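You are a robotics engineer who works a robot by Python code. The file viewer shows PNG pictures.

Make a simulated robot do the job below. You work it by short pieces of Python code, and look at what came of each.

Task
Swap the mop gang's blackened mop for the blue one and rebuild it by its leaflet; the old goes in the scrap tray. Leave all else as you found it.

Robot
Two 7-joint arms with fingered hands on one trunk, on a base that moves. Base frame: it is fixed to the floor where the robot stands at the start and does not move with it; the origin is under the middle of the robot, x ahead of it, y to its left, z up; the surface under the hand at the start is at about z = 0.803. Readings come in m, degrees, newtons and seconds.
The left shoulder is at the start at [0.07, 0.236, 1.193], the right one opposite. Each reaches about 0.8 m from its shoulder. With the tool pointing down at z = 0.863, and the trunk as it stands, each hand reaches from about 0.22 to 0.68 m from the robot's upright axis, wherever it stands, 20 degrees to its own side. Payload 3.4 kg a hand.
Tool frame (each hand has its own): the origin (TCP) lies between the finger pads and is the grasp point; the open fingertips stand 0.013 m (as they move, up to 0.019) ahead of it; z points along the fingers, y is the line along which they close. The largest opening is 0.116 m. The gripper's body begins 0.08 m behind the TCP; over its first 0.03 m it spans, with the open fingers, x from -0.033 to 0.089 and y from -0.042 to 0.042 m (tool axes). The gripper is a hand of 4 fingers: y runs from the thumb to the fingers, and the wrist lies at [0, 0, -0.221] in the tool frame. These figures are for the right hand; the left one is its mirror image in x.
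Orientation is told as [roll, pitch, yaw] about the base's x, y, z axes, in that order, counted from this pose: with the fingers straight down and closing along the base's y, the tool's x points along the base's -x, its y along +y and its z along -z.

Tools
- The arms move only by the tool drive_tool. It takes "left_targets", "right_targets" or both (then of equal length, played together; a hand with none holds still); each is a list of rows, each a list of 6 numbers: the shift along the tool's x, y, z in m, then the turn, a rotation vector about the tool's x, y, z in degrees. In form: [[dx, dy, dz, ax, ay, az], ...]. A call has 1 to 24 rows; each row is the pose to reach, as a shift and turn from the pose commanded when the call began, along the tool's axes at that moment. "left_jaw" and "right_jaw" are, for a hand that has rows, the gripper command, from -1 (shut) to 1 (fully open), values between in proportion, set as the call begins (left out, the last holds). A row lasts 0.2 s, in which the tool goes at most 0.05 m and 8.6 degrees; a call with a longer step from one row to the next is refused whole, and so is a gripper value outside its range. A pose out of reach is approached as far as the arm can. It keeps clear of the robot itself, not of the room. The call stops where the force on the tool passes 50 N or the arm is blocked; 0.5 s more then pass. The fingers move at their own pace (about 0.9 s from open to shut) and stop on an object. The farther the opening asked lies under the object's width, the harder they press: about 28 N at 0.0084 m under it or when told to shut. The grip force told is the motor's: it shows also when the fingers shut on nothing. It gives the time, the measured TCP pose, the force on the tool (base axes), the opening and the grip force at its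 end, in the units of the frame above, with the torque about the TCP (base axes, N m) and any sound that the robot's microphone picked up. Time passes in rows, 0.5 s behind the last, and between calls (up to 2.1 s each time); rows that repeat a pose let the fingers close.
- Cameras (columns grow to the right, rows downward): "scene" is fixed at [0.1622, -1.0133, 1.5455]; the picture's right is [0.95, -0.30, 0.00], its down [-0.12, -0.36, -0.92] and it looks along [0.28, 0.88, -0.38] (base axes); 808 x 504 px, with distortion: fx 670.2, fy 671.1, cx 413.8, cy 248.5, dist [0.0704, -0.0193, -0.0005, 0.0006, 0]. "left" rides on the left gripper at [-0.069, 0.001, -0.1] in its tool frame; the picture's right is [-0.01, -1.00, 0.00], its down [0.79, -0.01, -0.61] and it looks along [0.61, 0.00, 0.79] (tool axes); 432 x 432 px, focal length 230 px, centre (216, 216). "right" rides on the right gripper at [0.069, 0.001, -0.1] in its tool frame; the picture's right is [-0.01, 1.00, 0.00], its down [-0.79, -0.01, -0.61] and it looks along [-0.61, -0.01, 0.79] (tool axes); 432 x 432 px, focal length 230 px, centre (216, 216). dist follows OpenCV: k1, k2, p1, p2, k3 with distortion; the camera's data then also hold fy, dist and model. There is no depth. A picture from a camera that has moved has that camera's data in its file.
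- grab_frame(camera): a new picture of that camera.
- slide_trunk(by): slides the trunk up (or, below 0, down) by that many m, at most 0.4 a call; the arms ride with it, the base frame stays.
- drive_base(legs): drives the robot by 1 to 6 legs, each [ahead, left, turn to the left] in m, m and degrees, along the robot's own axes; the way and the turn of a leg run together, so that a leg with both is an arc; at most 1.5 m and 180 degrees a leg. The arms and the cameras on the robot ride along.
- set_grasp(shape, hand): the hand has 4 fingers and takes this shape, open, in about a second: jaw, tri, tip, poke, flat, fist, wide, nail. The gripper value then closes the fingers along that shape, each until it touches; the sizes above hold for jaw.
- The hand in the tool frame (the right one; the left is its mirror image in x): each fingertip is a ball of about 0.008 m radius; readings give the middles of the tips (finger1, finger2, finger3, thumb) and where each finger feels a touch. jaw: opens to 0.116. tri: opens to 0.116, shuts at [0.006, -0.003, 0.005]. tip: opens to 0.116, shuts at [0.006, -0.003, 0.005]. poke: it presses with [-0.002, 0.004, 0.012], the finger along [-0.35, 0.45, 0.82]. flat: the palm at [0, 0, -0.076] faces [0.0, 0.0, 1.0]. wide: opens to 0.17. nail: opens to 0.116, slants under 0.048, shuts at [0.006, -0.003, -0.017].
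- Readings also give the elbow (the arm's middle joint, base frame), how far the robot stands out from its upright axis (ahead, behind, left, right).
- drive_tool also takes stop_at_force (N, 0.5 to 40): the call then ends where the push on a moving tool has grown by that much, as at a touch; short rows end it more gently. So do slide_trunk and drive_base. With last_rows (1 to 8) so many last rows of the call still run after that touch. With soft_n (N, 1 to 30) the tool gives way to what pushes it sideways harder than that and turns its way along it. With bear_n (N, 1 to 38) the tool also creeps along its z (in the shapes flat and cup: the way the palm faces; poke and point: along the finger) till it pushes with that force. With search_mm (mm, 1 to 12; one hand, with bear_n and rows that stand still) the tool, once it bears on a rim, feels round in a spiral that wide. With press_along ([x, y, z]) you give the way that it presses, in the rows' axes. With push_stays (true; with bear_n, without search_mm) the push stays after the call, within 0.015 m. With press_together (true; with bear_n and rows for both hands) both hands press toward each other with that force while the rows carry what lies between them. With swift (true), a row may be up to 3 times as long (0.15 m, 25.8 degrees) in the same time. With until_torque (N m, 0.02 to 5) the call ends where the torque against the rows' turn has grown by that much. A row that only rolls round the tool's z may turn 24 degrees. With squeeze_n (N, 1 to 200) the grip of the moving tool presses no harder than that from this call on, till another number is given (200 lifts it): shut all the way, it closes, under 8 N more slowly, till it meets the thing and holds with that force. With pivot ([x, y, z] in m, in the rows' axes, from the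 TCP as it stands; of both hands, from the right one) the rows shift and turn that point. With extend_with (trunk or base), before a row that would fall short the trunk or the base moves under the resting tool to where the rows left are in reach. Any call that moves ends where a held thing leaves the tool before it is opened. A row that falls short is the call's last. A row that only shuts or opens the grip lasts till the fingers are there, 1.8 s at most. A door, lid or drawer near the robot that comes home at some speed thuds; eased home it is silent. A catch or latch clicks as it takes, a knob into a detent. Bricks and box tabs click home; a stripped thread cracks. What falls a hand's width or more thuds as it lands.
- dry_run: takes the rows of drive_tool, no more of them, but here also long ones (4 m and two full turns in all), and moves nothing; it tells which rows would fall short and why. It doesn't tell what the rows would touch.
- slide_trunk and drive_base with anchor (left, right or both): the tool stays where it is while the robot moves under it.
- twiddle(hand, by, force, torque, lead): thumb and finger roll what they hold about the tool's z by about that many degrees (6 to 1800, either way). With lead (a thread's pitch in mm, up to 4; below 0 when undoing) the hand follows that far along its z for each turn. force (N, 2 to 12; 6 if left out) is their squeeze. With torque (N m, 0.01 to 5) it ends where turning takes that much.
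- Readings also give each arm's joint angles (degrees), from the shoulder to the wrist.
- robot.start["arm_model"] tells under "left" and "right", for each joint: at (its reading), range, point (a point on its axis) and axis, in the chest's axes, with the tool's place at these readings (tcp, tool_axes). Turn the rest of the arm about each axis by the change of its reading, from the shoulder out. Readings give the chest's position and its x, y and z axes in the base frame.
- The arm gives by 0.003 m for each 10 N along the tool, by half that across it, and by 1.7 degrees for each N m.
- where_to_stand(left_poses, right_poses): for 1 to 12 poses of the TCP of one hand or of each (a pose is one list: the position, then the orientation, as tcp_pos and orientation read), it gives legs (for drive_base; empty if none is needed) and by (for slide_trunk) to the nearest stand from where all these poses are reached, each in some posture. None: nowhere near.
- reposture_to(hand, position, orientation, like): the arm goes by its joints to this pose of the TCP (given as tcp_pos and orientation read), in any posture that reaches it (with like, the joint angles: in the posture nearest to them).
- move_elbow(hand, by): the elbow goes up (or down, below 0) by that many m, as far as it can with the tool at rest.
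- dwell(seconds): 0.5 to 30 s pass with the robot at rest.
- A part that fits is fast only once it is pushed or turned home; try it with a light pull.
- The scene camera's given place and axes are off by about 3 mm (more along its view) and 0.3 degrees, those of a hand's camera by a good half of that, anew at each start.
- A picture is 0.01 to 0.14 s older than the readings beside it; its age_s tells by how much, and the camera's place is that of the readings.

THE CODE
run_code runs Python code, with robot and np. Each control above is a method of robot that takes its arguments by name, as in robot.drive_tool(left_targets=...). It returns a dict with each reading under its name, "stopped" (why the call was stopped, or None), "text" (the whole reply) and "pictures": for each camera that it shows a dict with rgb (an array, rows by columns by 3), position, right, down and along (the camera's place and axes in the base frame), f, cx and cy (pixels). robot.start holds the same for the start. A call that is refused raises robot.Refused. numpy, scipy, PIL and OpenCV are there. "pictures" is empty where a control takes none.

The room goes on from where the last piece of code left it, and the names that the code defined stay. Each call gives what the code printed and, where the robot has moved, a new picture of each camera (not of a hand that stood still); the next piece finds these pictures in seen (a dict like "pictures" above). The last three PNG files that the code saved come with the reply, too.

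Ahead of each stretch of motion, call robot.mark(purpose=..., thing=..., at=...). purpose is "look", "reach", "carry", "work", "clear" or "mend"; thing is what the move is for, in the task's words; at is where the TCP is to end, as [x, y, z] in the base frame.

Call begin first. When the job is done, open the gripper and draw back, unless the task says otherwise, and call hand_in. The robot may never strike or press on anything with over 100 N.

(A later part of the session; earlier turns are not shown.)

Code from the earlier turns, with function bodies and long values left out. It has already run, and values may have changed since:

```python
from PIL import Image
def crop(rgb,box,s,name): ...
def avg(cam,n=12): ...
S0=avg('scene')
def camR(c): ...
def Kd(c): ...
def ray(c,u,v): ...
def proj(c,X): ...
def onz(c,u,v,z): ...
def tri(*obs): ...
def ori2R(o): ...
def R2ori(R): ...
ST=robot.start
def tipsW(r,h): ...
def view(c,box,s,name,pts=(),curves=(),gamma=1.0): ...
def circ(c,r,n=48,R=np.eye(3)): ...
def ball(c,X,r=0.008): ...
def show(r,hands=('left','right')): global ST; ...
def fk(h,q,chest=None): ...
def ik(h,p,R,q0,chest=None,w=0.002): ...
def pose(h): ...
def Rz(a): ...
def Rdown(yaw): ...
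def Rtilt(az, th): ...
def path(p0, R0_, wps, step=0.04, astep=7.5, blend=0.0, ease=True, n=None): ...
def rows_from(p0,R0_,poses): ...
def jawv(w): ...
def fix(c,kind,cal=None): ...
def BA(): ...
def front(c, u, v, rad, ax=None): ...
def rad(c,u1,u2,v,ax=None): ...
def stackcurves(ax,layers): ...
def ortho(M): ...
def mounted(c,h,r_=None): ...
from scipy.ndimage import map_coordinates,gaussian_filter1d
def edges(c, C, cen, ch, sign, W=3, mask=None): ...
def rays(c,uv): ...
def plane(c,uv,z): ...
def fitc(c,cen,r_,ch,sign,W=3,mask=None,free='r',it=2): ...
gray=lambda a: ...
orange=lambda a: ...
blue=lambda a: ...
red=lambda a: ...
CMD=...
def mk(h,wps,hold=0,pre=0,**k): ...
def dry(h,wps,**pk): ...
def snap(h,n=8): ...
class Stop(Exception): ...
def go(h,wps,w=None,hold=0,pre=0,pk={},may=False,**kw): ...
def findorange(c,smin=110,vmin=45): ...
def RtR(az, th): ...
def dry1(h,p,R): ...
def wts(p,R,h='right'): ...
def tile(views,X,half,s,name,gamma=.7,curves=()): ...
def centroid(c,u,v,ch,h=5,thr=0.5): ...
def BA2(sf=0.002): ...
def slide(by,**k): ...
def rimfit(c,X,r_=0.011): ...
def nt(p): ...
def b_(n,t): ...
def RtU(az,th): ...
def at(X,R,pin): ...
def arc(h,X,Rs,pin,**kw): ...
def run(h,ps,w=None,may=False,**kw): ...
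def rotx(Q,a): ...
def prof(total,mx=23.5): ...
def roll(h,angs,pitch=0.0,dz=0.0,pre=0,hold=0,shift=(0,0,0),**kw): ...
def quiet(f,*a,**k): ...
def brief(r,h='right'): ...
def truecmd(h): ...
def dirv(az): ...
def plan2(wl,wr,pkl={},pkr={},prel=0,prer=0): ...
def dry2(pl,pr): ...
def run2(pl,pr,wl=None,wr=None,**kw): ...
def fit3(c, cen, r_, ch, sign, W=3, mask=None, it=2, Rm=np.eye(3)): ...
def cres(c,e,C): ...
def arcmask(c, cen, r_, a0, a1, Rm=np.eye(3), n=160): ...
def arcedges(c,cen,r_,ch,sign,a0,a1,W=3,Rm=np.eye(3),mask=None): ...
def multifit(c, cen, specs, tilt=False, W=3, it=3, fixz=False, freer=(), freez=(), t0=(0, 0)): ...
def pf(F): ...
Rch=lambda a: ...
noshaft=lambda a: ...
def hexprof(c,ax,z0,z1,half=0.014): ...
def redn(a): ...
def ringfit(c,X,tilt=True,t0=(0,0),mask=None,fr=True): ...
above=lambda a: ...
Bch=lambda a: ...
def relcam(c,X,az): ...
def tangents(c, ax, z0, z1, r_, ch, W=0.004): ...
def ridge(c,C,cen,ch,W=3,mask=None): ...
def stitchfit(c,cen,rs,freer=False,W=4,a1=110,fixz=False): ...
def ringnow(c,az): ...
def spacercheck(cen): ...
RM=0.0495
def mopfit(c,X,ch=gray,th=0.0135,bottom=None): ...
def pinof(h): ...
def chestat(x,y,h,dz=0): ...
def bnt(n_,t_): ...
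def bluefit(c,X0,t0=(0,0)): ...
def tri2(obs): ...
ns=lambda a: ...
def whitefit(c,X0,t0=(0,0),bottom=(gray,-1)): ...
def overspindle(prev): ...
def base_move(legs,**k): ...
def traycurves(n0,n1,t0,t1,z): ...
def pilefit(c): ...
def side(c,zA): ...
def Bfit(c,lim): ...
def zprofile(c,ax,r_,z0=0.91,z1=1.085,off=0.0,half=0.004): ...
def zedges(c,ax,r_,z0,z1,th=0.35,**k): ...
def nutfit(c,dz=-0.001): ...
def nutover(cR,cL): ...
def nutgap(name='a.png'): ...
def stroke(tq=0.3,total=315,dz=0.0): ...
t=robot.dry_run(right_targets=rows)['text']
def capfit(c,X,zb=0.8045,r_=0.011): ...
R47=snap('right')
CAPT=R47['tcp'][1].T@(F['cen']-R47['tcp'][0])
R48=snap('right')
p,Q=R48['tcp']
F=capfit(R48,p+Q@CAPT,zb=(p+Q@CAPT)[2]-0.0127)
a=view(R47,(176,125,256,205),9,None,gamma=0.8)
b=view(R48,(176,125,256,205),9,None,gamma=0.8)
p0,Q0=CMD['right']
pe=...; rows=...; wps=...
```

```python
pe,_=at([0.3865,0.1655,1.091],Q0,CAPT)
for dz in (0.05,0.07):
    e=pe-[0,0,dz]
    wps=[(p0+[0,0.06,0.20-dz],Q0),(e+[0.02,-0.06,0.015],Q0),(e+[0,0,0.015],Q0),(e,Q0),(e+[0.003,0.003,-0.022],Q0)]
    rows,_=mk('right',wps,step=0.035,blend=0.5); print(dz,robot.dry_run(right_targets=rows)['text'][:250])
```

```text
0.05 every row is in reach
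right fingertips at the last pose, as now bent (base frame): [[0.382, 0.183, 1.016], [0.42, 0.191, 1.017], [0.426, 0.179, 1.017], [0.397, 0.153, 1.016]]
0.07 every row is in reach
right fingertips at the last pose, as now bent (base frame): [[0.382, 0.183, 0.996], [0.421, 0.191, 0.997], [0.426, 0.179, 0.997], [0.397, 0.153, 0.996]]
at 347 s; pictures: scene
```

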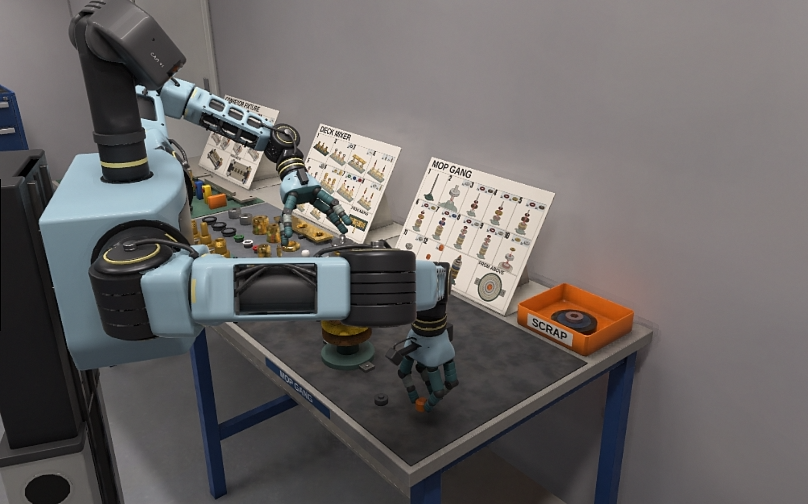

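```python
quiet(slide,0.06); print(ST['right_tcp_pos'],ST['right_touch'],ST['chest position'])
p0,Q0=CMD['right']; pe,_=at([0.3865,0.1655,1.091],Q0,CAPT)
wps=[(p0+[0,0.06,0.14],Q0),(pe+[0.02,-0.06,0.015],Q0),(pe+[0,0,0.015],Q0),(pe,Q0)]
rows,_=mk('right',wps,step=0.035,blend=0.45); t=robot.dry_run(right_targets=rows)['text']; print(t[:60]); assert t.startswith('every row')
r=go('right',wps,pk=dict(step=0.035,blend=0.45),may=True)
R49=snap('right'); L46=snap('left')
a=view(R49,(126,30,306,230),4,None); b=view(L46,(174,150,254,250),8,None,gamma=0.8)
Image.fromarray(np.hstack([a,b])).save('a.png')
```

```text
[0.4793, -0.0794, 0.9063] [[0.0182, 0.0094, 0.0059], None, None, [0.0186, -0.0106, 0.0067]] [-0.0016, -0.0035, 1.2513]
every row is in reach
right fingertips at the last pose, as 
13 rows
t 351.5 stopped: None
right {'tcp_pos': [0.4021, 0.1719, 1.0904], 'orientation': [-0.2, 0.1, 26.2], 'force': [0.0, 0.2, -0.2], 'ft_torque': [-0.02, 0.02, 0.01], 'width': 0.0107, 'gripper_force': 3.2, 'shape': 'tip', 'fingertips': [[0.0188, 0.0152, 0.0049], [-0.0191, 0.0058, 0.004], [-0.0188, -0.0066, 0.0037], [0.0189, -0.0182, 0.0051]], 'touch': [[0.0181, 0.0102, 0.0063], None, None, [0.0184, -0.0123, 0.0058]], 'joint angles': [106.8, -20.5, -97.8, 58.0, -69.5, 87.1, 140.6], 'elbow': [0.3, -0.1163, 1.3188]}
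{"right joints allow a turn about the tool's z of": [30.0, -310.0], 'trunk travel left (down, up)': [-0.758, 0.182], 'robot x, y, heading': [0.0006, -0.0008, 0.2], 'chest position': [-0.0001, -0.0031, 1.2514]}
  off command, mm [-0.3 -2.2 -2.4]
right noise 2.489149088104361
left noise 4.074291510763715
at 352 s; pictures: scene, right, left, a.png
```

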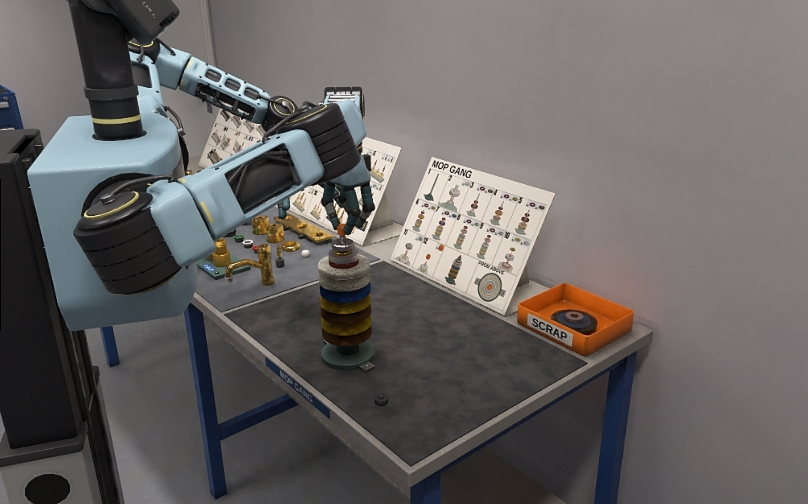

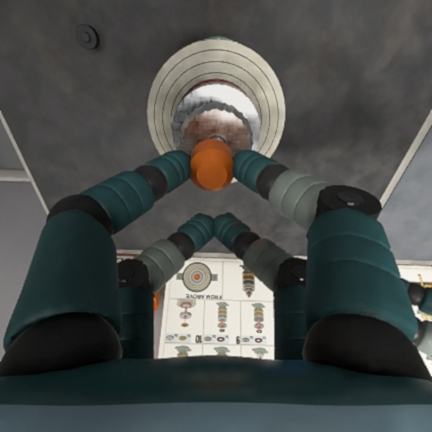

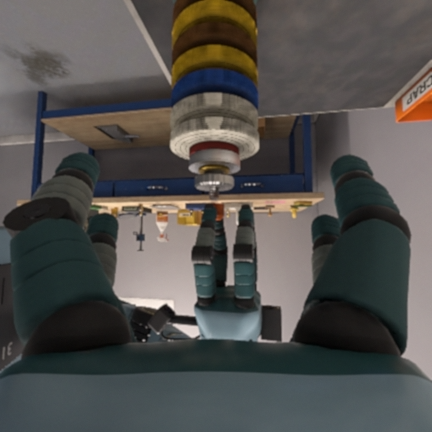

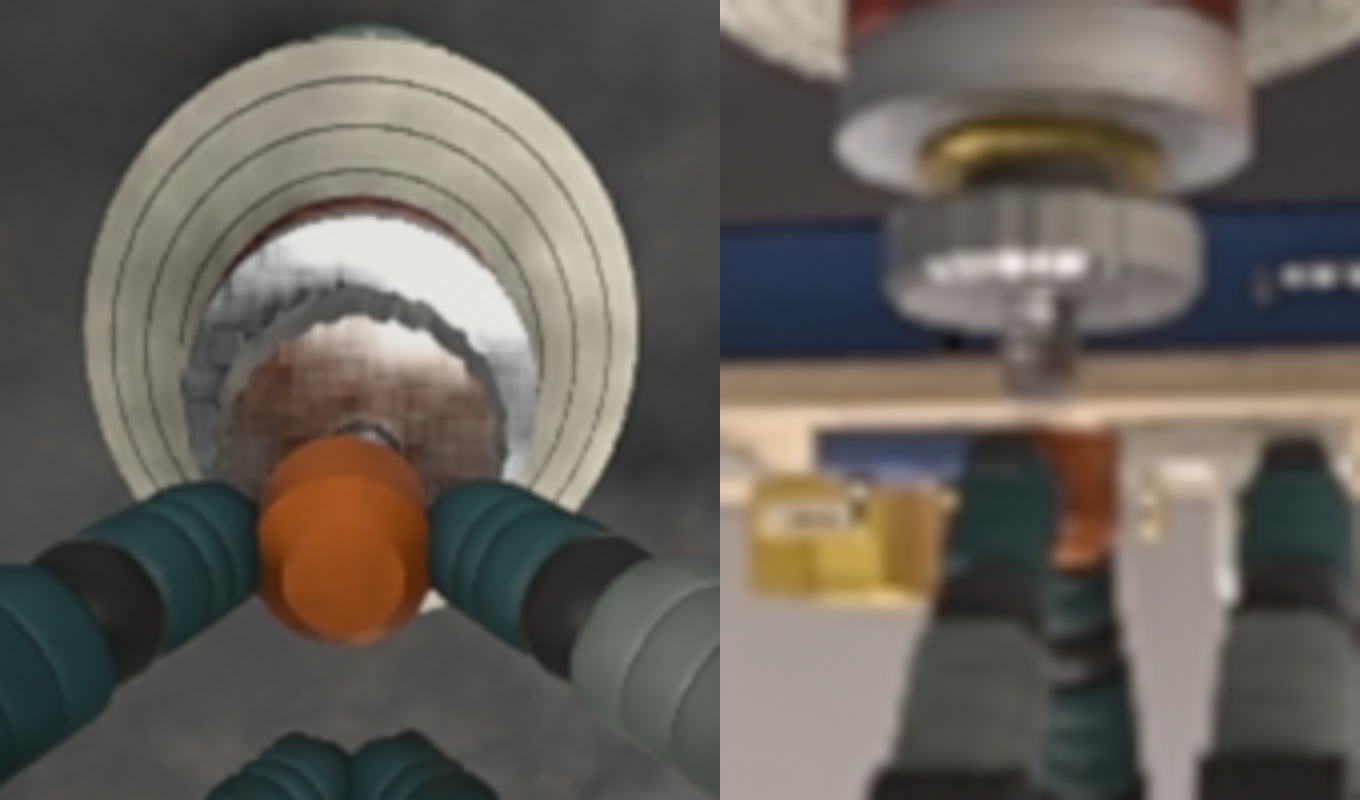

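```python
def capover(cR,cL):
    p,Q=cR['tcp']; X=p+Q@CAPT
    F=multifit(cR,X,[[0.011,0,orange,-1,110,180,None],[0.011,0,Rch,-1,0,55,None],[0.011,-0.0127,Bch,1,0,60,None]],W=3,fixz=True); print('cap',F['cen'].round(4),'tool',(Q.T@(F['cen']-p)*1000).round(1),F['med'])
    M_=fitc(cR,[0.3855,0.1645,1.0135],RM,gray,-1,W=6,mask=lambda a:a[1]<150,free='z'); print('mop A',M_)
    zb=p[2]-0.0145; ax=F['cen'][:2]
    s,Pm,w,u,D=hexprof(cL,[0.385,0.1645],zb+0.002,zb+0.008,half=0.018); g=gaussian_filter1d(Pm.mean(0),8,order=1); k=np.argmax(g*(s>0.005)); XT,_=tangents(cL,[0.385,0.1645],1.064,1.068,0.0057,gray,0.003)
    lat=(XT-cL['position'][:2])@u/((XT-cL['position'][:2])@w)*D
    print('side: thread %.2f, cap edge %.2f -> cap centre %.2f'%(lat*1e3,s[k]*1e3,s[k]*1e3-11))
    v=Q[:2,1]; e=(M_[0][:2]-ax)*1000; d=np.linalg.solve(np.array([u,v]),[lat*1e3-(s[k]*1e3-11),e@v]); print('shift',d.round(2),'right cam alone',e.round(2))
    view(cR,(136,30,296,200),6,'a.png',curves=F['curves']+[circ(M_[0],RM),circ([*M_[0][:2],1.0555],0.02),circ([*M_[0][:2],1.0555],0.006,20)])
    return d
d=capover(R49,L46)
```

```text
cap [0.3862 0.1633 1.0886] tool [18.1 -0.7  1.8] 0.53
mop A (array([0.3854, 0.1647, 1.0136]), 0.0495, 75, 0.06)
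side: thread -0.08, cap edge 11.15 -> cap centre 0.15
shift [-0.57  1.49] right cam alone [-0.82  1.37]
at 352 s; pictures: a.png
```

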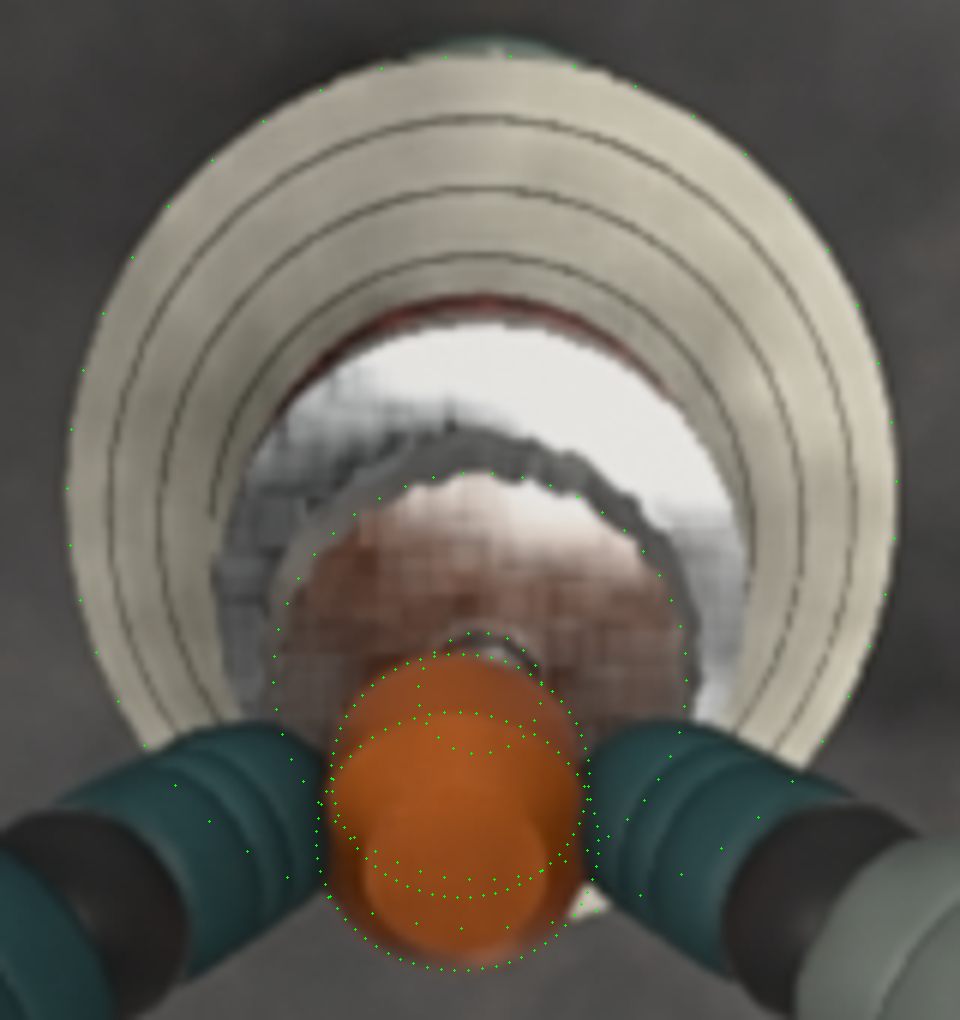

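```python
p,Q=CMD['right']; dd=np.array([-0.0007,0.0014,0])
r=run('right',[(p+dd+[0,0,-0.002],Q),(p+dd+[0,0,-0.0035],Q)],may=True)
R50=snap('right'); L47=snap('left'); d=capover(R50,L47)
view(L47,(189,180,239,230),16,'b.png',gamma=0.8)
```

```text
2 rows
t 352.5 stopped: None
right {'tcp_pos': [0.4019, 0.1753, 1.0882], 'orientation': [-0.2, 0.1, 26.2], 'force': [-0.3, 0.8, -0.3], 'ft_torque': [-0.03, -0.01, 0.02], 'width': 0.0107, 'gripper_force': 4.1, 'shape': 'tip', 'fingertips': [[0.0188, 0.0152, 0.0049], [-0.0191, 0.0058, 0.004], [-0.0188, -0.0066, 0.0037], [0.0189, -0.0182, 0.0051]], 'touch': [[0.018, 0.01, 0.0063], None, None, [0.0187, -0.0123, 0.0057]], 'joint angles': [106.5, -21.3, -98.0, 57.0, -69.6, 86.9, 140.4], 'elbow': [0.3046, -0.1132, 1.3174]}
{"right joints allow a turn about the tool's z of": [30.0, -310.0], 'trunk travel left (down, up)': [-0.758, 0.182], 'robot x, y, heading': [0.0006, -0.0008, 0.2], 'chest position': [-0.0002, -0.0027, 1.2514]}
  off command, mm [ 0.2 -0.2 -1.1]
right noise 3.587722023404748
left noise 3.4346361264077334
cap [0.386  0.1667 1.0864] tool [18.  -0.7  1.8] 0.51
mop A (array([0.3855, 0.1645, 1.0137]), 0.0495, 75, 0.06)
side: thread -0.58, cap edge 12.05 -> cap centre 1.05
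shift [-1.11 -2.45] right cam alone [-0.52 -2.16]
at 353 s; pictures: scene, right, a.png, b.png
```

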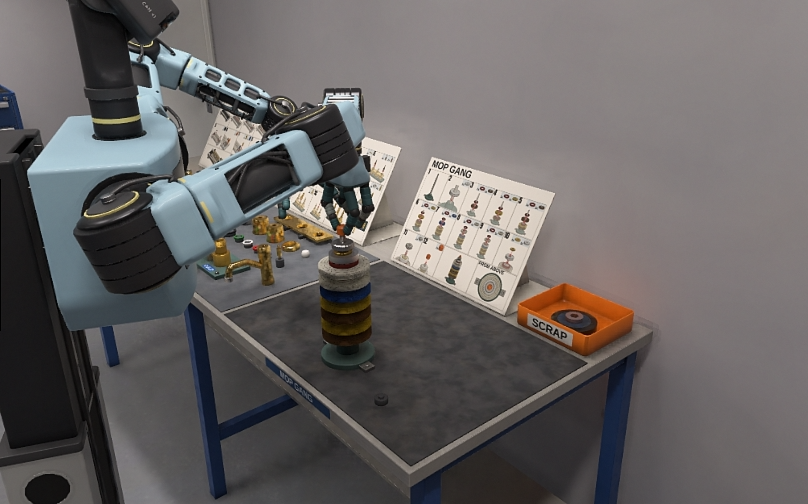

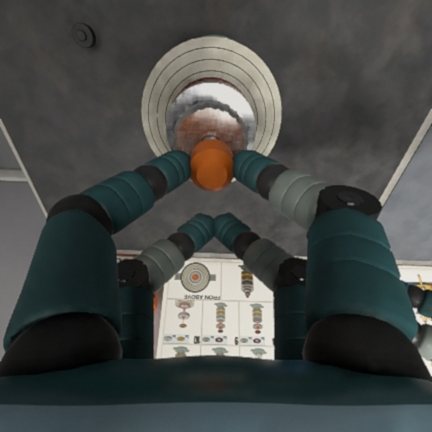

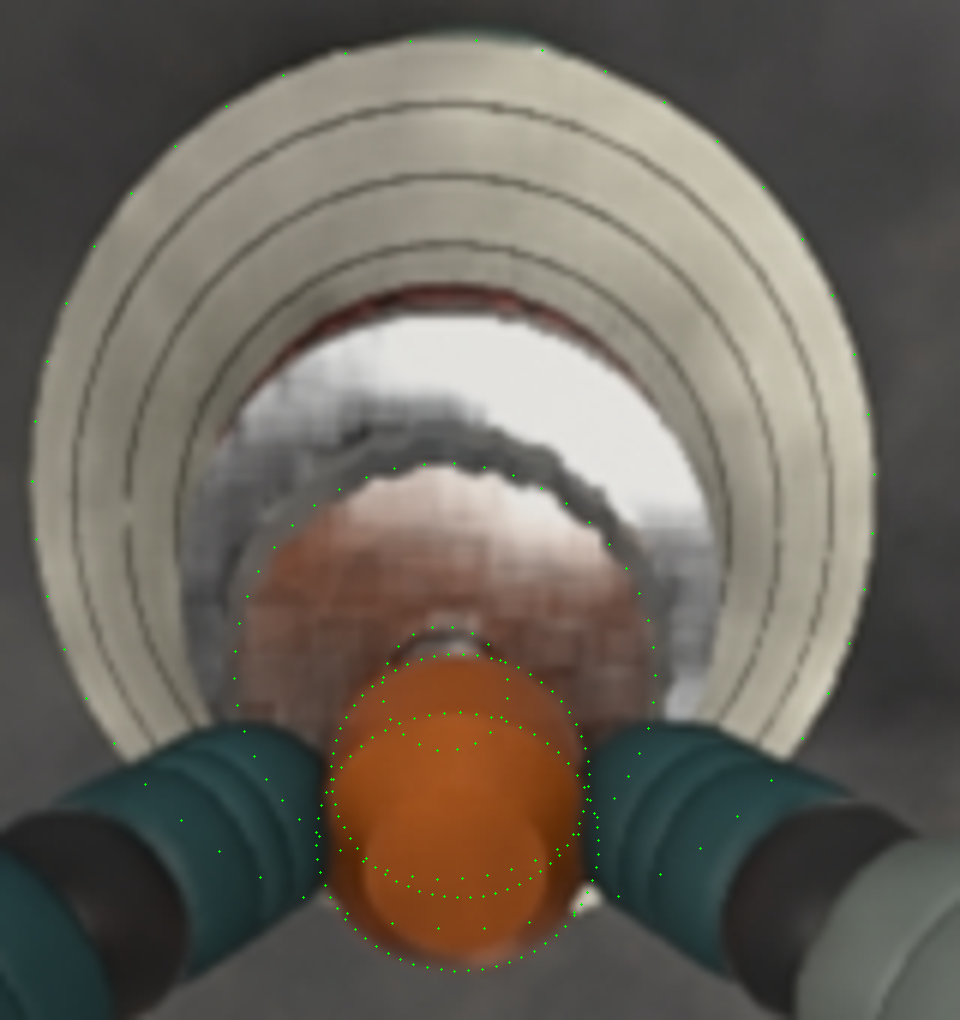

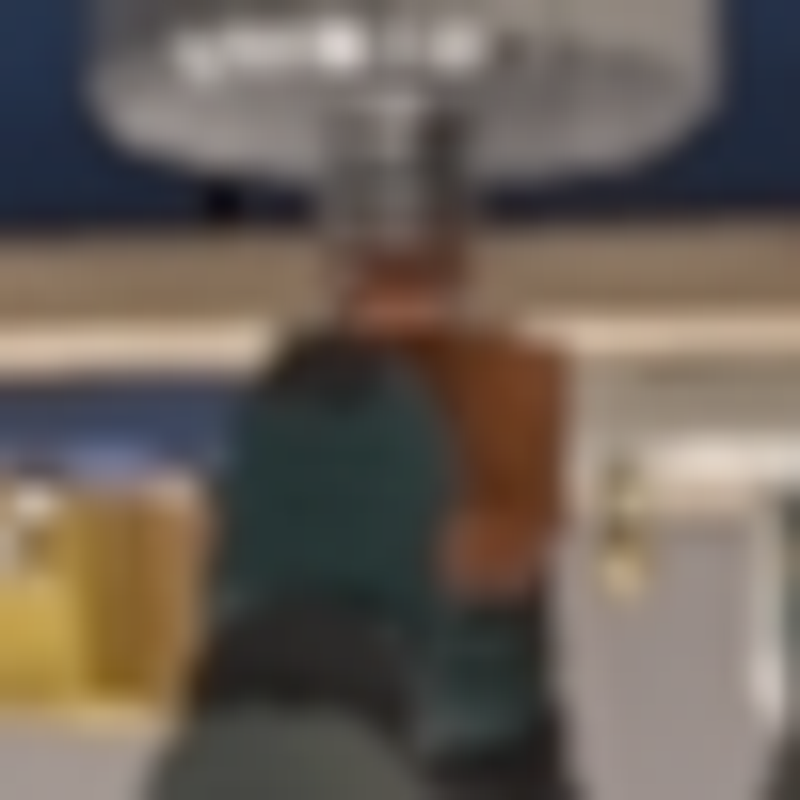

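```python
p,Q=CMD['right']; dd=np.array([-0.0007,-0.0020,-0.0005])
r=run('right',[(p+dd,Q)]*3,may=True)
R51=snap('right'); L48=snap('left'); d=capover(R51,L48)
view(L48,(189,180,239,230),16,'b.png',gamma=0.8)
```

```text
3 rows
t 353.2 stopped: None
right {'tcp_pos': [0.4018, 0.1746, 1.0866], 'orientation': [-0.1, 0.0, 26.2], 'force': [-0.7, -0.2, -0.8], 'mean force': [-0.18, -0.17, 0.35], 'ft_torque': [0.01, 0.0, -0.05], 'width': 0.0107, 'gripper_force': 3.9, 'shape': 'tip', 'fingertips': [[0.0188, 0.0152, 0.0049], [-0.0191, 0.0058, 0.004], [-0.0188, -0.0066, 0.0037], [0.0189, -0.0182, 0.0051]], 'touch': [[0.0177, 0.0099, 0.0049], None, None, [0.0178, -0.012, 0.0057]], 'joint angles': [106.5, -20.7, -98.1, 58.1, -69.7, 86.6, 140.8], 'elbow': [0.3018, -0.1196, 1.3173]}
{"right joints allow a turn about the tool's z of": [30.0, -310.0], 'trunk travel left (down, up)': [-0.758, 0.182], 'robot x, y, heading': [0.0006, -0.0008, 0.2], 'chest position': [-0.0002, -0.0028, 1.2514]}
  off command, mm [ 0.8  1.1 -2.2]
right noise 2.494302629250164
left noise 4.113535461830425
cap [0.3856 0.1661 1.0848] tool [18.3 -0.5  1.8] 0.6
mop A (array([0.386 , 0.1659, 1.0131]), 0.0495, 74, 0.04)
side: thread 0.19, cap edge 11.10 -> cap centre 0.10
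shift [ 0.15 -0.24] right cam alone [ 0.4  -0.12]
at 353 s; pictures: scene, a.png, b.png
```

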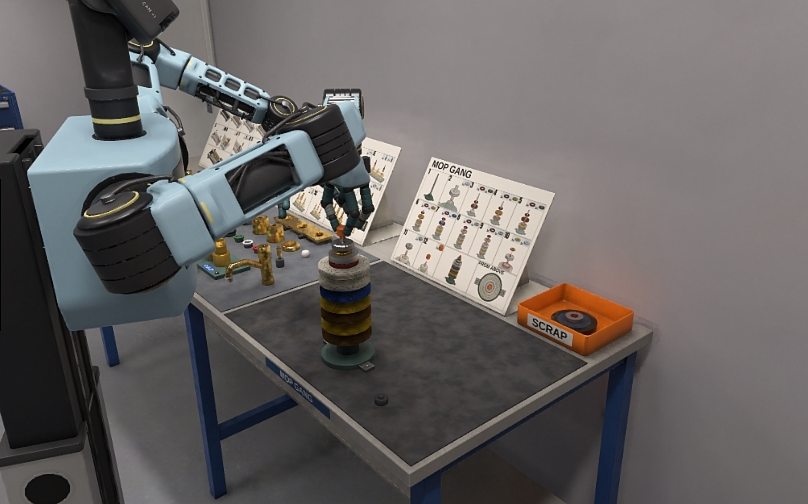

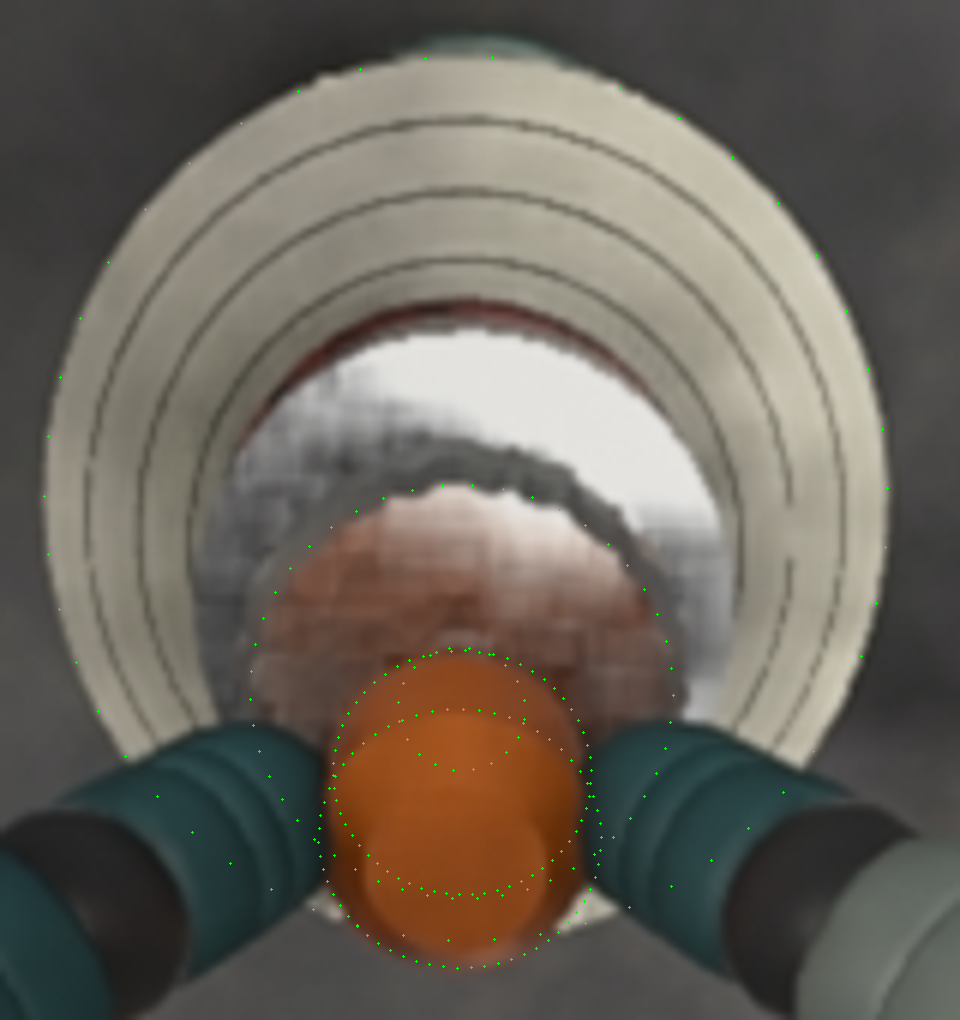

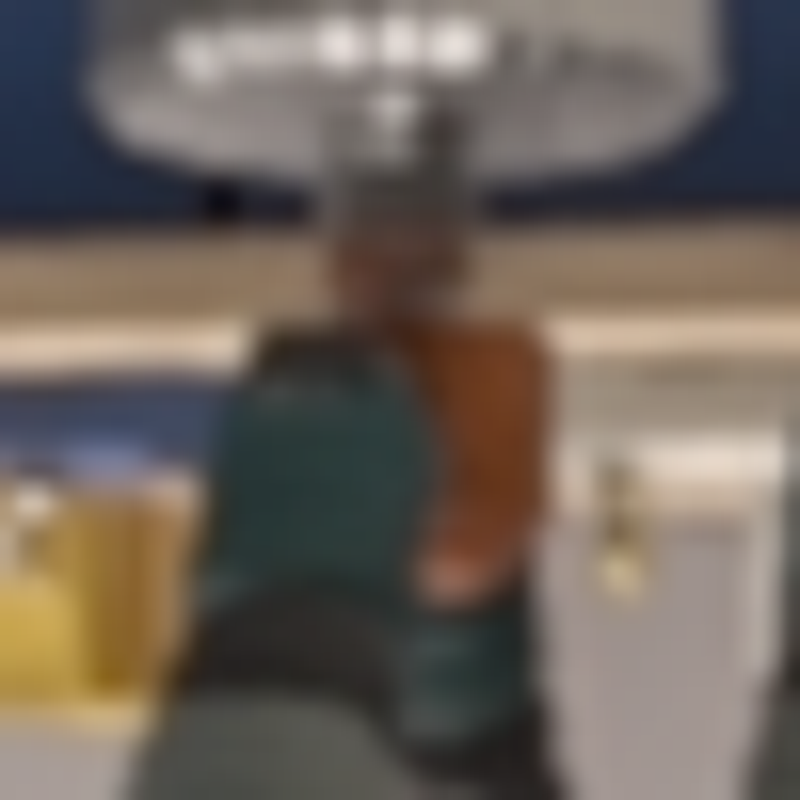

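```python
robot.mark(purpose='work',thing='orange cap: press it home',at=[0.402,0.1745,1.074])
p,Q=CMD['right']; dd=np.array([0.0002,-0.0001,0])
r=run('right',[(p+dd+[0,0,-z],Q) for z in (0.0015,0.003,0.0045,0.006,0.008,0.010,0.012)],may=True,stop_at_force=2.2)
R52=snap('right'); L49=snap('left')
a=view(R52,(156,90,276,210),6,None); b=view(L49,(189,170,239,230),12,None,gamma=0.8); Image.fromarray(np.hstack([a,b])).save('a.png')
```

```text
7 rows
t 355.4 stopped: stopped in row 7 (right hand): the force on the tool changed by as much as was asked; the commanded pose now lies on the row's line, as far along as the tool got
right {'tcp_pos': [0.3994, 0.1745, 1.0787], 'orientation': [-0.1, 0.1, 26.2], 'force': [0.6, 1.2, 0.7], 'ft_torque': [0.0, 0.01, -0.01], 'width': 0.0107, 'gripper_force': 3.9, 'shape': 'tip', 'fingertips': [[0.0188, 0.0152, 0.0049], [-0.0191, 0.0058, 0.004], [-0.0188, -0.0066, 0.0037], [0.0189, -0.0182, 0.0051]], 'touch': [[0.018, 0.0098, 0.0058], None, None, [0.0179, -0.0121, 0.0053]], 'joint angles': [105.7, -20.6, -98.8, 58.8, -70.1, 85.7, 141.2], 'elbow': [0.3043, -0.1212, 1.312]}
{"right joints allow a turn about the tool's z of": [30.0, -310.0], 'trunk travel left (down, up)': [-0.758, 0.182], 'robot x, y, heading': [0.0006, -0.0008, 0.2], 'chest position': [-0.0001, -0.0026, 1.2513], 'stopped in row 7 (right hand)': "the force on the tool changed by as much as was asked; the commanded pose now lies on the row's line, as far along as the tool got"}
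  off command, mm [-1.8  1.1  1.9]
right noise 3.281417608567312
left noise 1.90489617490573
at 355 s; pictures: scene, right, a.png
```

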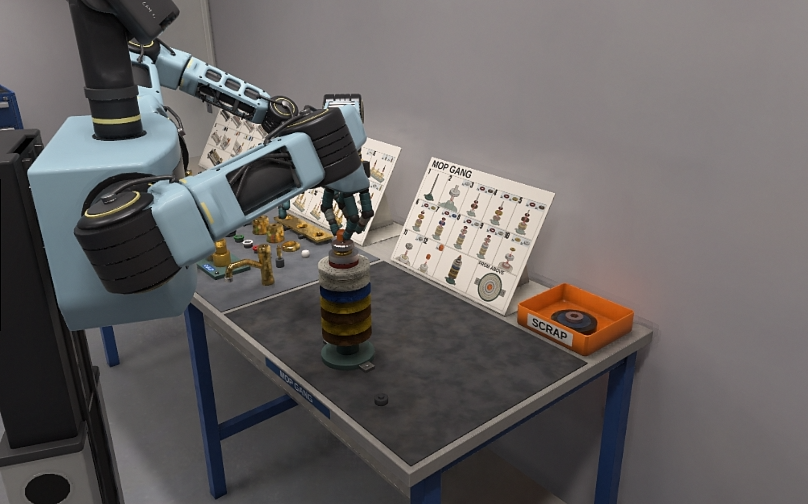

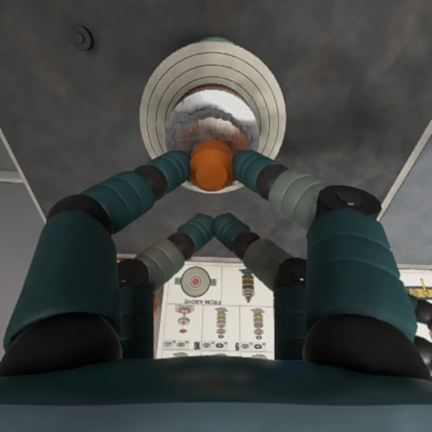

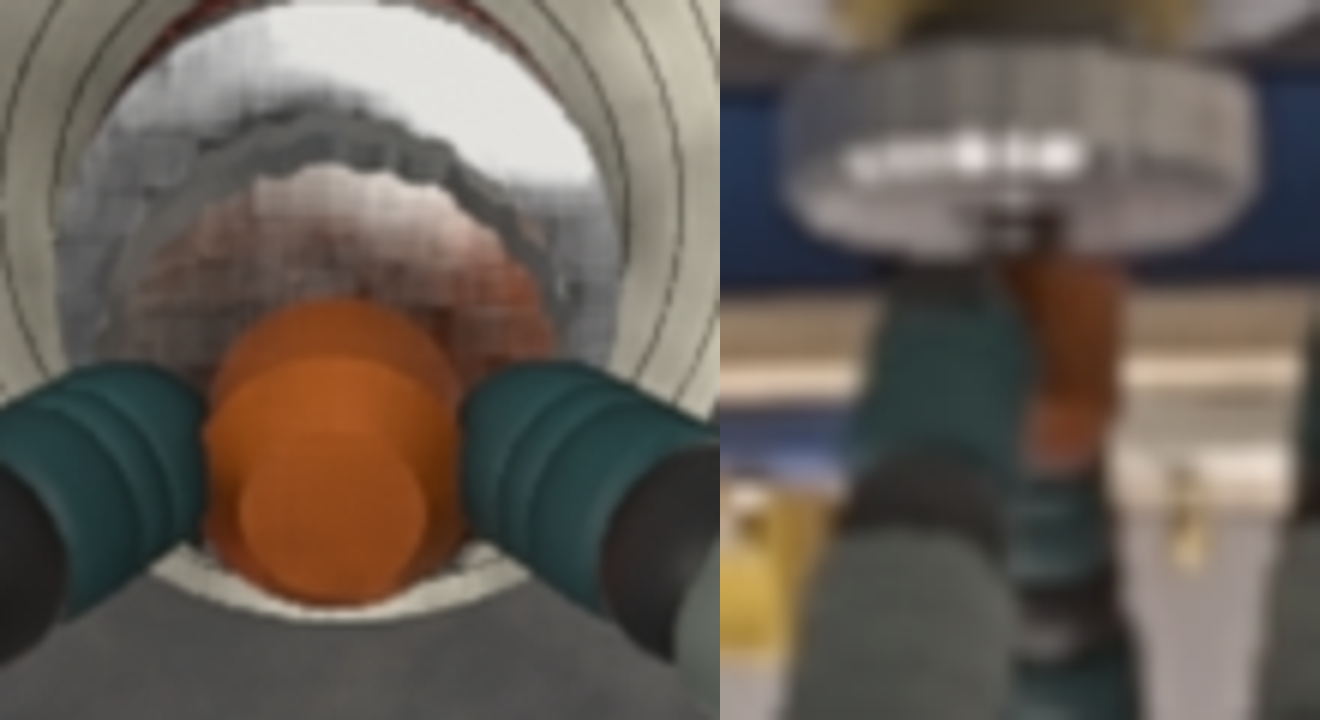

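```python
p,Q=pose('right'); CMD['right']=(p,Q)
r=run('right',[(p,Q)]*2+[(p+[0.0002,0.0003,-z],Q) for z in (0.001,0.002,0.003,0.004,0.005,0.006,0.007,0.008)],w=0,squeeze_n=20,may=True,stop_at_force=15)
R53=snap('right'); L50=snap('left')
a=view(R53,(156,90,276,210),6,None); b=view(L50,(189,170,239,230),12,None,gamma=0.8); Image.fromarray(np.hstack([a,b])).save('a.png')
```

```text
10 rows
t 357.9 stopped: None
right {'tcp_pos': [0.3995, 0.1747, 1.0753], 'orientation': [-0.1, 0.2, 26.2], 'force': [-0.2, -2.4, 13.2], 'ft_torque': [-0.11, 0.19, 0.01], 'width': 0.0116, 'gripper_force': 19.3, 'shape': 'tip', 'fingertips': [[0.0187, 0.0135, 0.0037], [-0.0192, 0.0039, 0.0044], [-0.019, -0.0046, 0.0037], [0.0186, -0.0167, 0.0048]], 'touch': [[0.0176, 0.0094, 0.0052], None, None, [0.0188, -0.0123, 0.0047]], 'joint angles': [105.1, -21.2, -99.1, 57.6, -70.1, 85.8, 140.6], 'elbow': [0.3032, -0.1147, 1.3116]}
{"right joints allow a turn about the tool's z of": [30.0, -310.0], 'trunk travel left (down, up)': [-0.758, 0.182], 'robot x, y, heading': [0.0006, -0.0008, 0.2], 'chest position': [-0.0016, -0.0035, 1.2514], 'heard': 'snap'}
  off command, mm [-0.1 -0.1  4.6]
right noise 3.434313905361728
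left noise 3.317867217672183
at 358 s; pictures: scene, a.png
```

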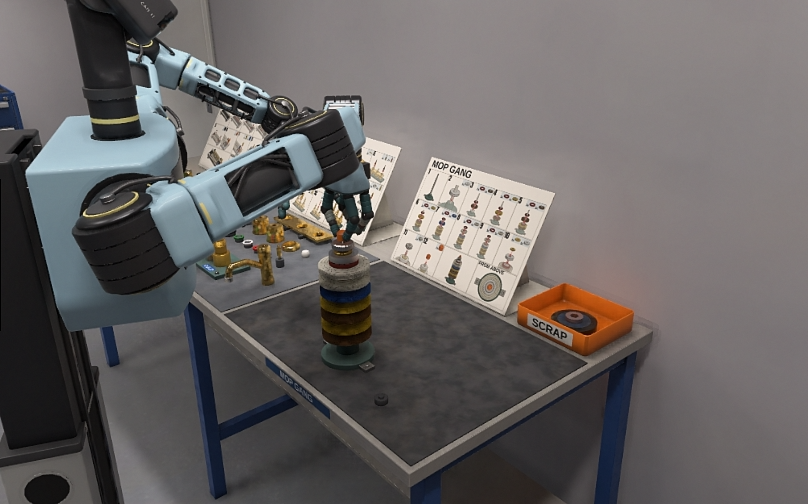

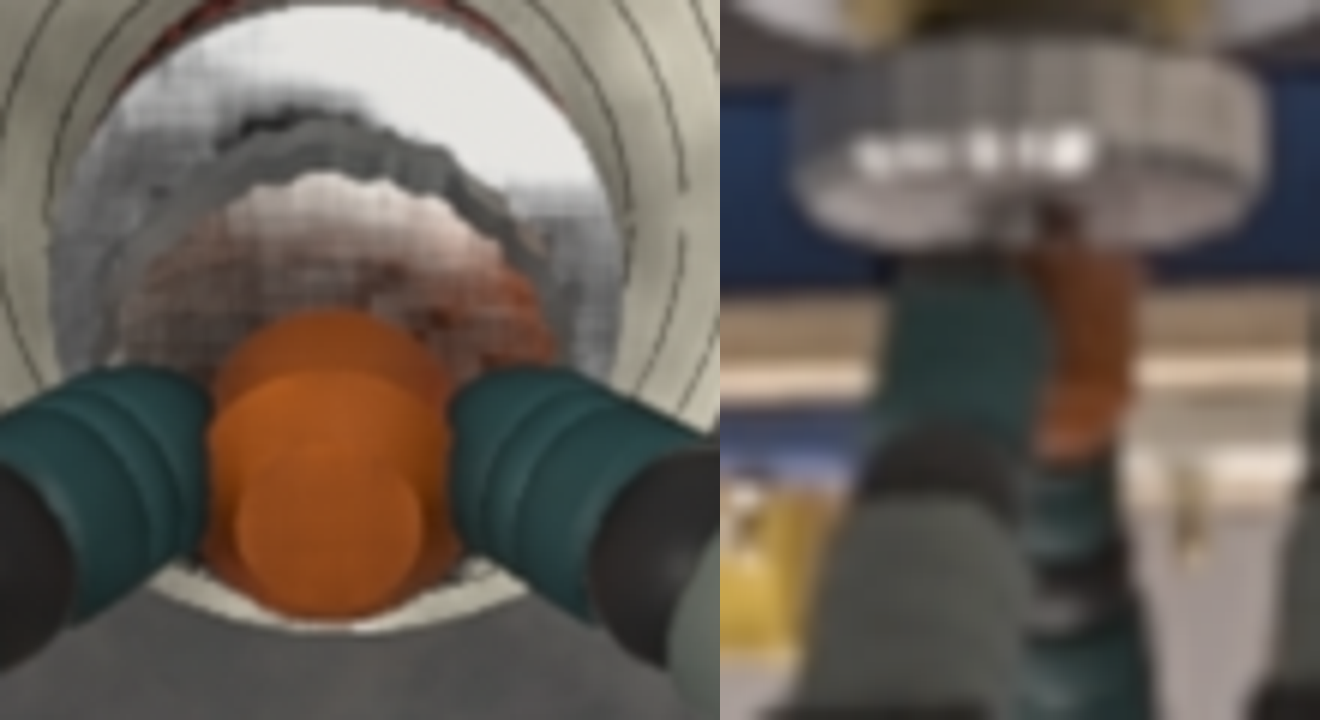

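```python
robot.mark(purpose='work',thing='orange cap: light pull to check it',at=[0.3995,0.1747,1.0765])
p,Q=CMD['right']
r=quiet(run,'right',[(p+[0,-0.0002,0.0025],Q)]+[(p+[0,-0.0004,0.0046],Q)]*3,may=True); print(r['right_tcp_pos'],r['right_mean force'],r.get('heard'))
for i in range(3):
    if r['right_mean force'][2]<-1.3 or r.get('heard'): break
    dz=min(0.0012,(r['right_mean force'][2]+1.9)*0.0003); p,Q=CMD['right']
    r=quiet(run,'right',[(p+[0,0,dz],Q)]*3,may=True); print(dz,r['right_tcp_pos'],r['right_mean force'],r.get('heard'))
L51=snap('left'); a=view(L50,(189,170,239,230),12,None,gamma=0.8); b=view(L51,(189,170,239,230),12,None,gamma=0.8); Image.fromarray(np.hstack([a,b])).save('a.png')
```

```text
[0.3995, 0.1735, 1.077] [-1.86, -1.11, 4.62] None
0.0012 [0.3996, 0.1735, 1.0772] [-1.74, -1.26, 2.6] None
0.0012 [0.3996, 0.1736, 1.0774] [-1.79, -2.03, -0.89] None
0.0003029999999999999 [0.3995, 0.1736, 1.0774] [-0.94, -2.51, -0.9] None
left noise 3.376253493755559
at 361 s; pictures: scene, a.png
```

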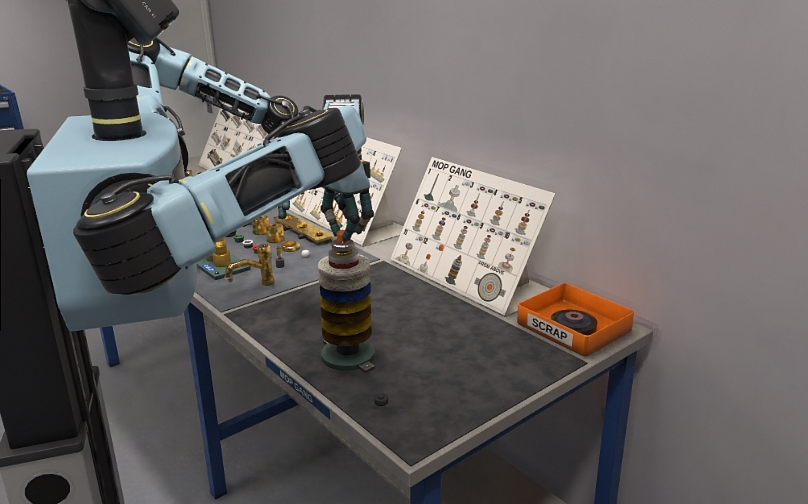

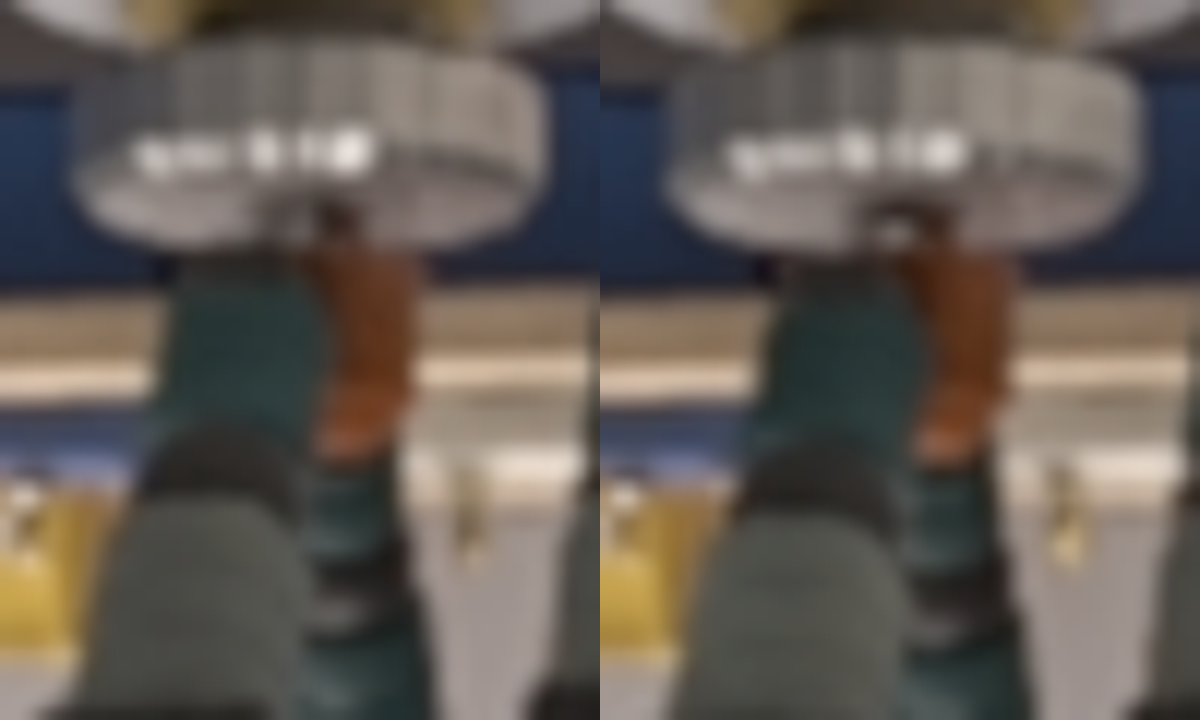

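```python
p,Q=CMD['right']
r=quiet(run,'right',[(p+[-0.0002,-0.0006,0.0006],Q)]*3,may=True); print(r['right_tcp_pos'],r['right_mean force'],r.get('heard'))
L52=snap('left'); a=view(L51,(189,170,239,230),12,None,gamma=0.8); b=view(L52,(189,170,239,230),12,None,gamma=0.8); Image.fromarray(np.hstack([a,b])).save('a.png')
```

```text
[0.3996, 0.1734, 1.0775] [-1.87, 0.0, -1.65] None
left noise 2.6358919897669773
at 362 s; pictures: scene, a.png
```

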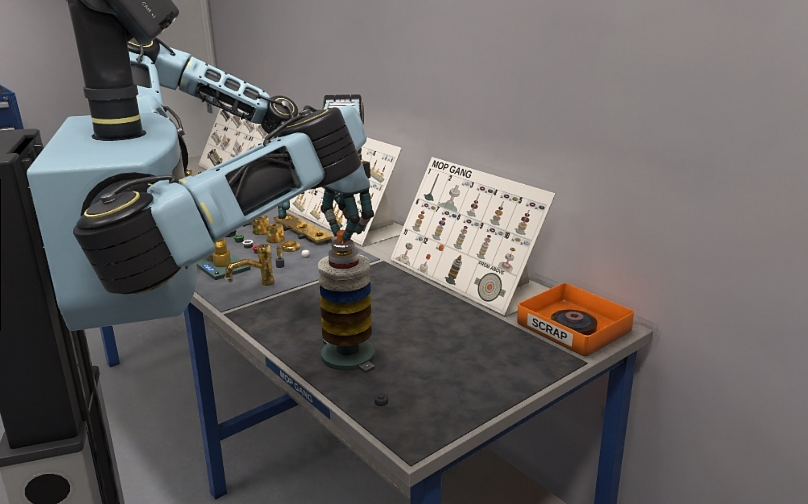

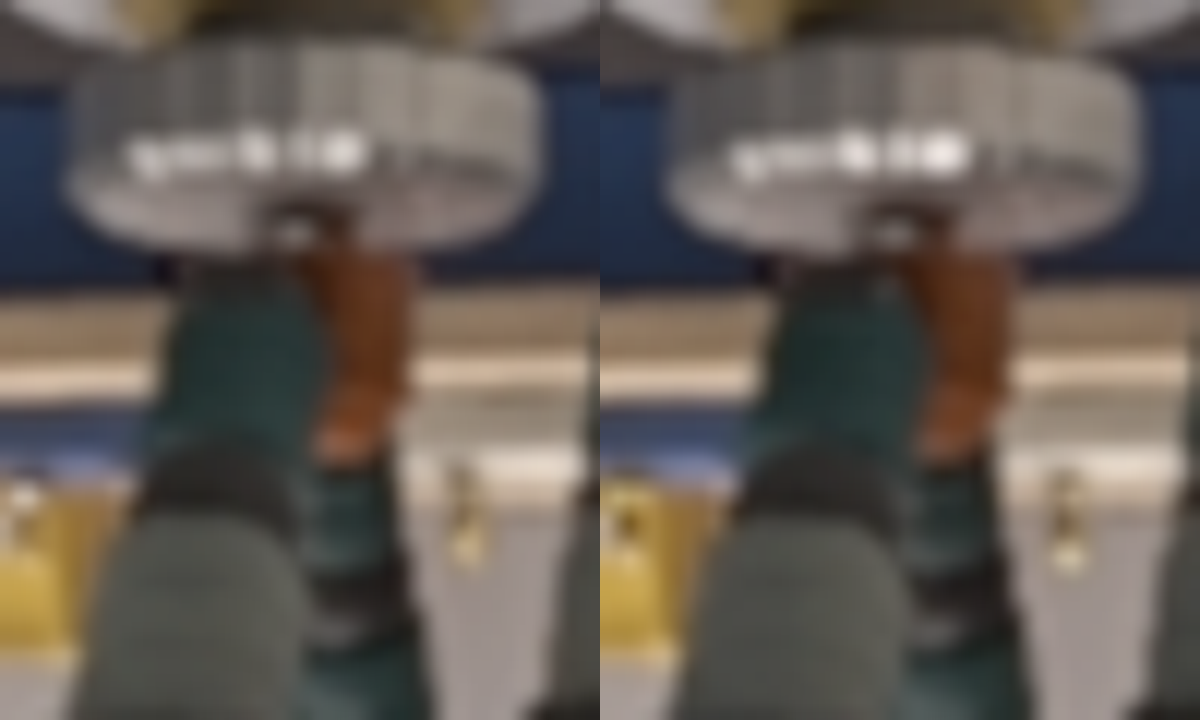

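```python
p,Q=CMD['right']; pe=p+[0.03,-0.21,0.07]
pr=[(p+[0,0,-0.0006],Q)]*3+path(p,Q,[(p+[0,-0.005,0.035],Q),(p+[0.01,-0.07,0.06],Q),(pe,Q)],step=0.04,blend=0.4)
pL,QL_=CMD['left']; pl=[CMD['left']]*3+path(pL,QL_,[(pL+[-0.01,0.06,0.01],QL_)],n=len(pr)-3)
t=dry2(pl,pr); print(t[:80]); assert t.startswith('every row')
robot.mark(purpose='clear',thing='rebuilt mop gang',at=list(map(float,pe)))
r=run2(pl,pr,wr=0.116,squeeze_n=200)
S3=fix(avg('scene',12),'scene'); L53=snap('left')
a=view(S0,(300,215,400,385),6,None); b=view(S3,(300,215,400,385),6,None); Image.fromarray(np.hstack([a,b])).save('a.png')
view(L53,(165,20,265,220),5,'b.png',gamma=0.8)
```

```text
every row is in reach
left fingertips at the last pose, as now bent (base frame)
t 365.7 stopped: None
left {'tcp_pos': [0.3444, 0.3565, 1.1045], 'orientation': [-0.3, 48.1, 102.9], 'force': [0.3, 0.3, 0.4], 'ft_torque': [0.0, -0.03, 0.01], 'width': 0.1155, 'gripper_force': 0.1, 'shape': 'jaw', 'fingertips': [[-0.0191, 0.0655, 0.0044], [0.0194, 0.0658, 0.0055], [0.0192, -0.0661, 0.0046], [-0.0178, -0.0665, 0.0046]], 'joint angles': [25.8, 122.6, -48.1, 112.2, -14.0, 65.7, -14.4], 'elbow': [0.0273, 0.4741, 1.3768]}
right {'tcp_pos': [0.431, -0.036, 1.149], 'orientation': [-0.1, 0.0, 26.3], 'force': [0.4, 1.1, 0.0], 'ft_torque': [0.0, -0.01, -0.04], 'width': 0.1149, 'gripper_force': 0.1, 'shape': 'tip', 'fingertips': [[0.0187, 0.0661, 0.005], [-0.0198, 0.0659, 0.0035], [-0.0194, -0.0649, 0.005], [0.0193, -0.0657, 0.0043]], 'joint angles': [113.2, 22.0, -95.6, 95.1, -68.5, 91.4, 136.1], 'elbow': [0.31, -0.3159, 1.352]}
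{"left joints allow a turn about the tool's z of": [180.0, -220.0], "right joints allow a turn about the tool's z of": [70.0, -310.0], 'trunk travel left (down, up)': [-0.758, 0.182], 'robot x, y, heading': [0.0006, -0.0008, 0.2], 'chest position': [-0.002, -0.0022, 1.2506]}
left off [-0.9 -1.1  0.6]
right off [1.6 0.2 0.4]
scene noise 0.715885035115913
left noise 2.1180694439129537
at 366 s; pictures: scene, right, left, a.png, b.png
```

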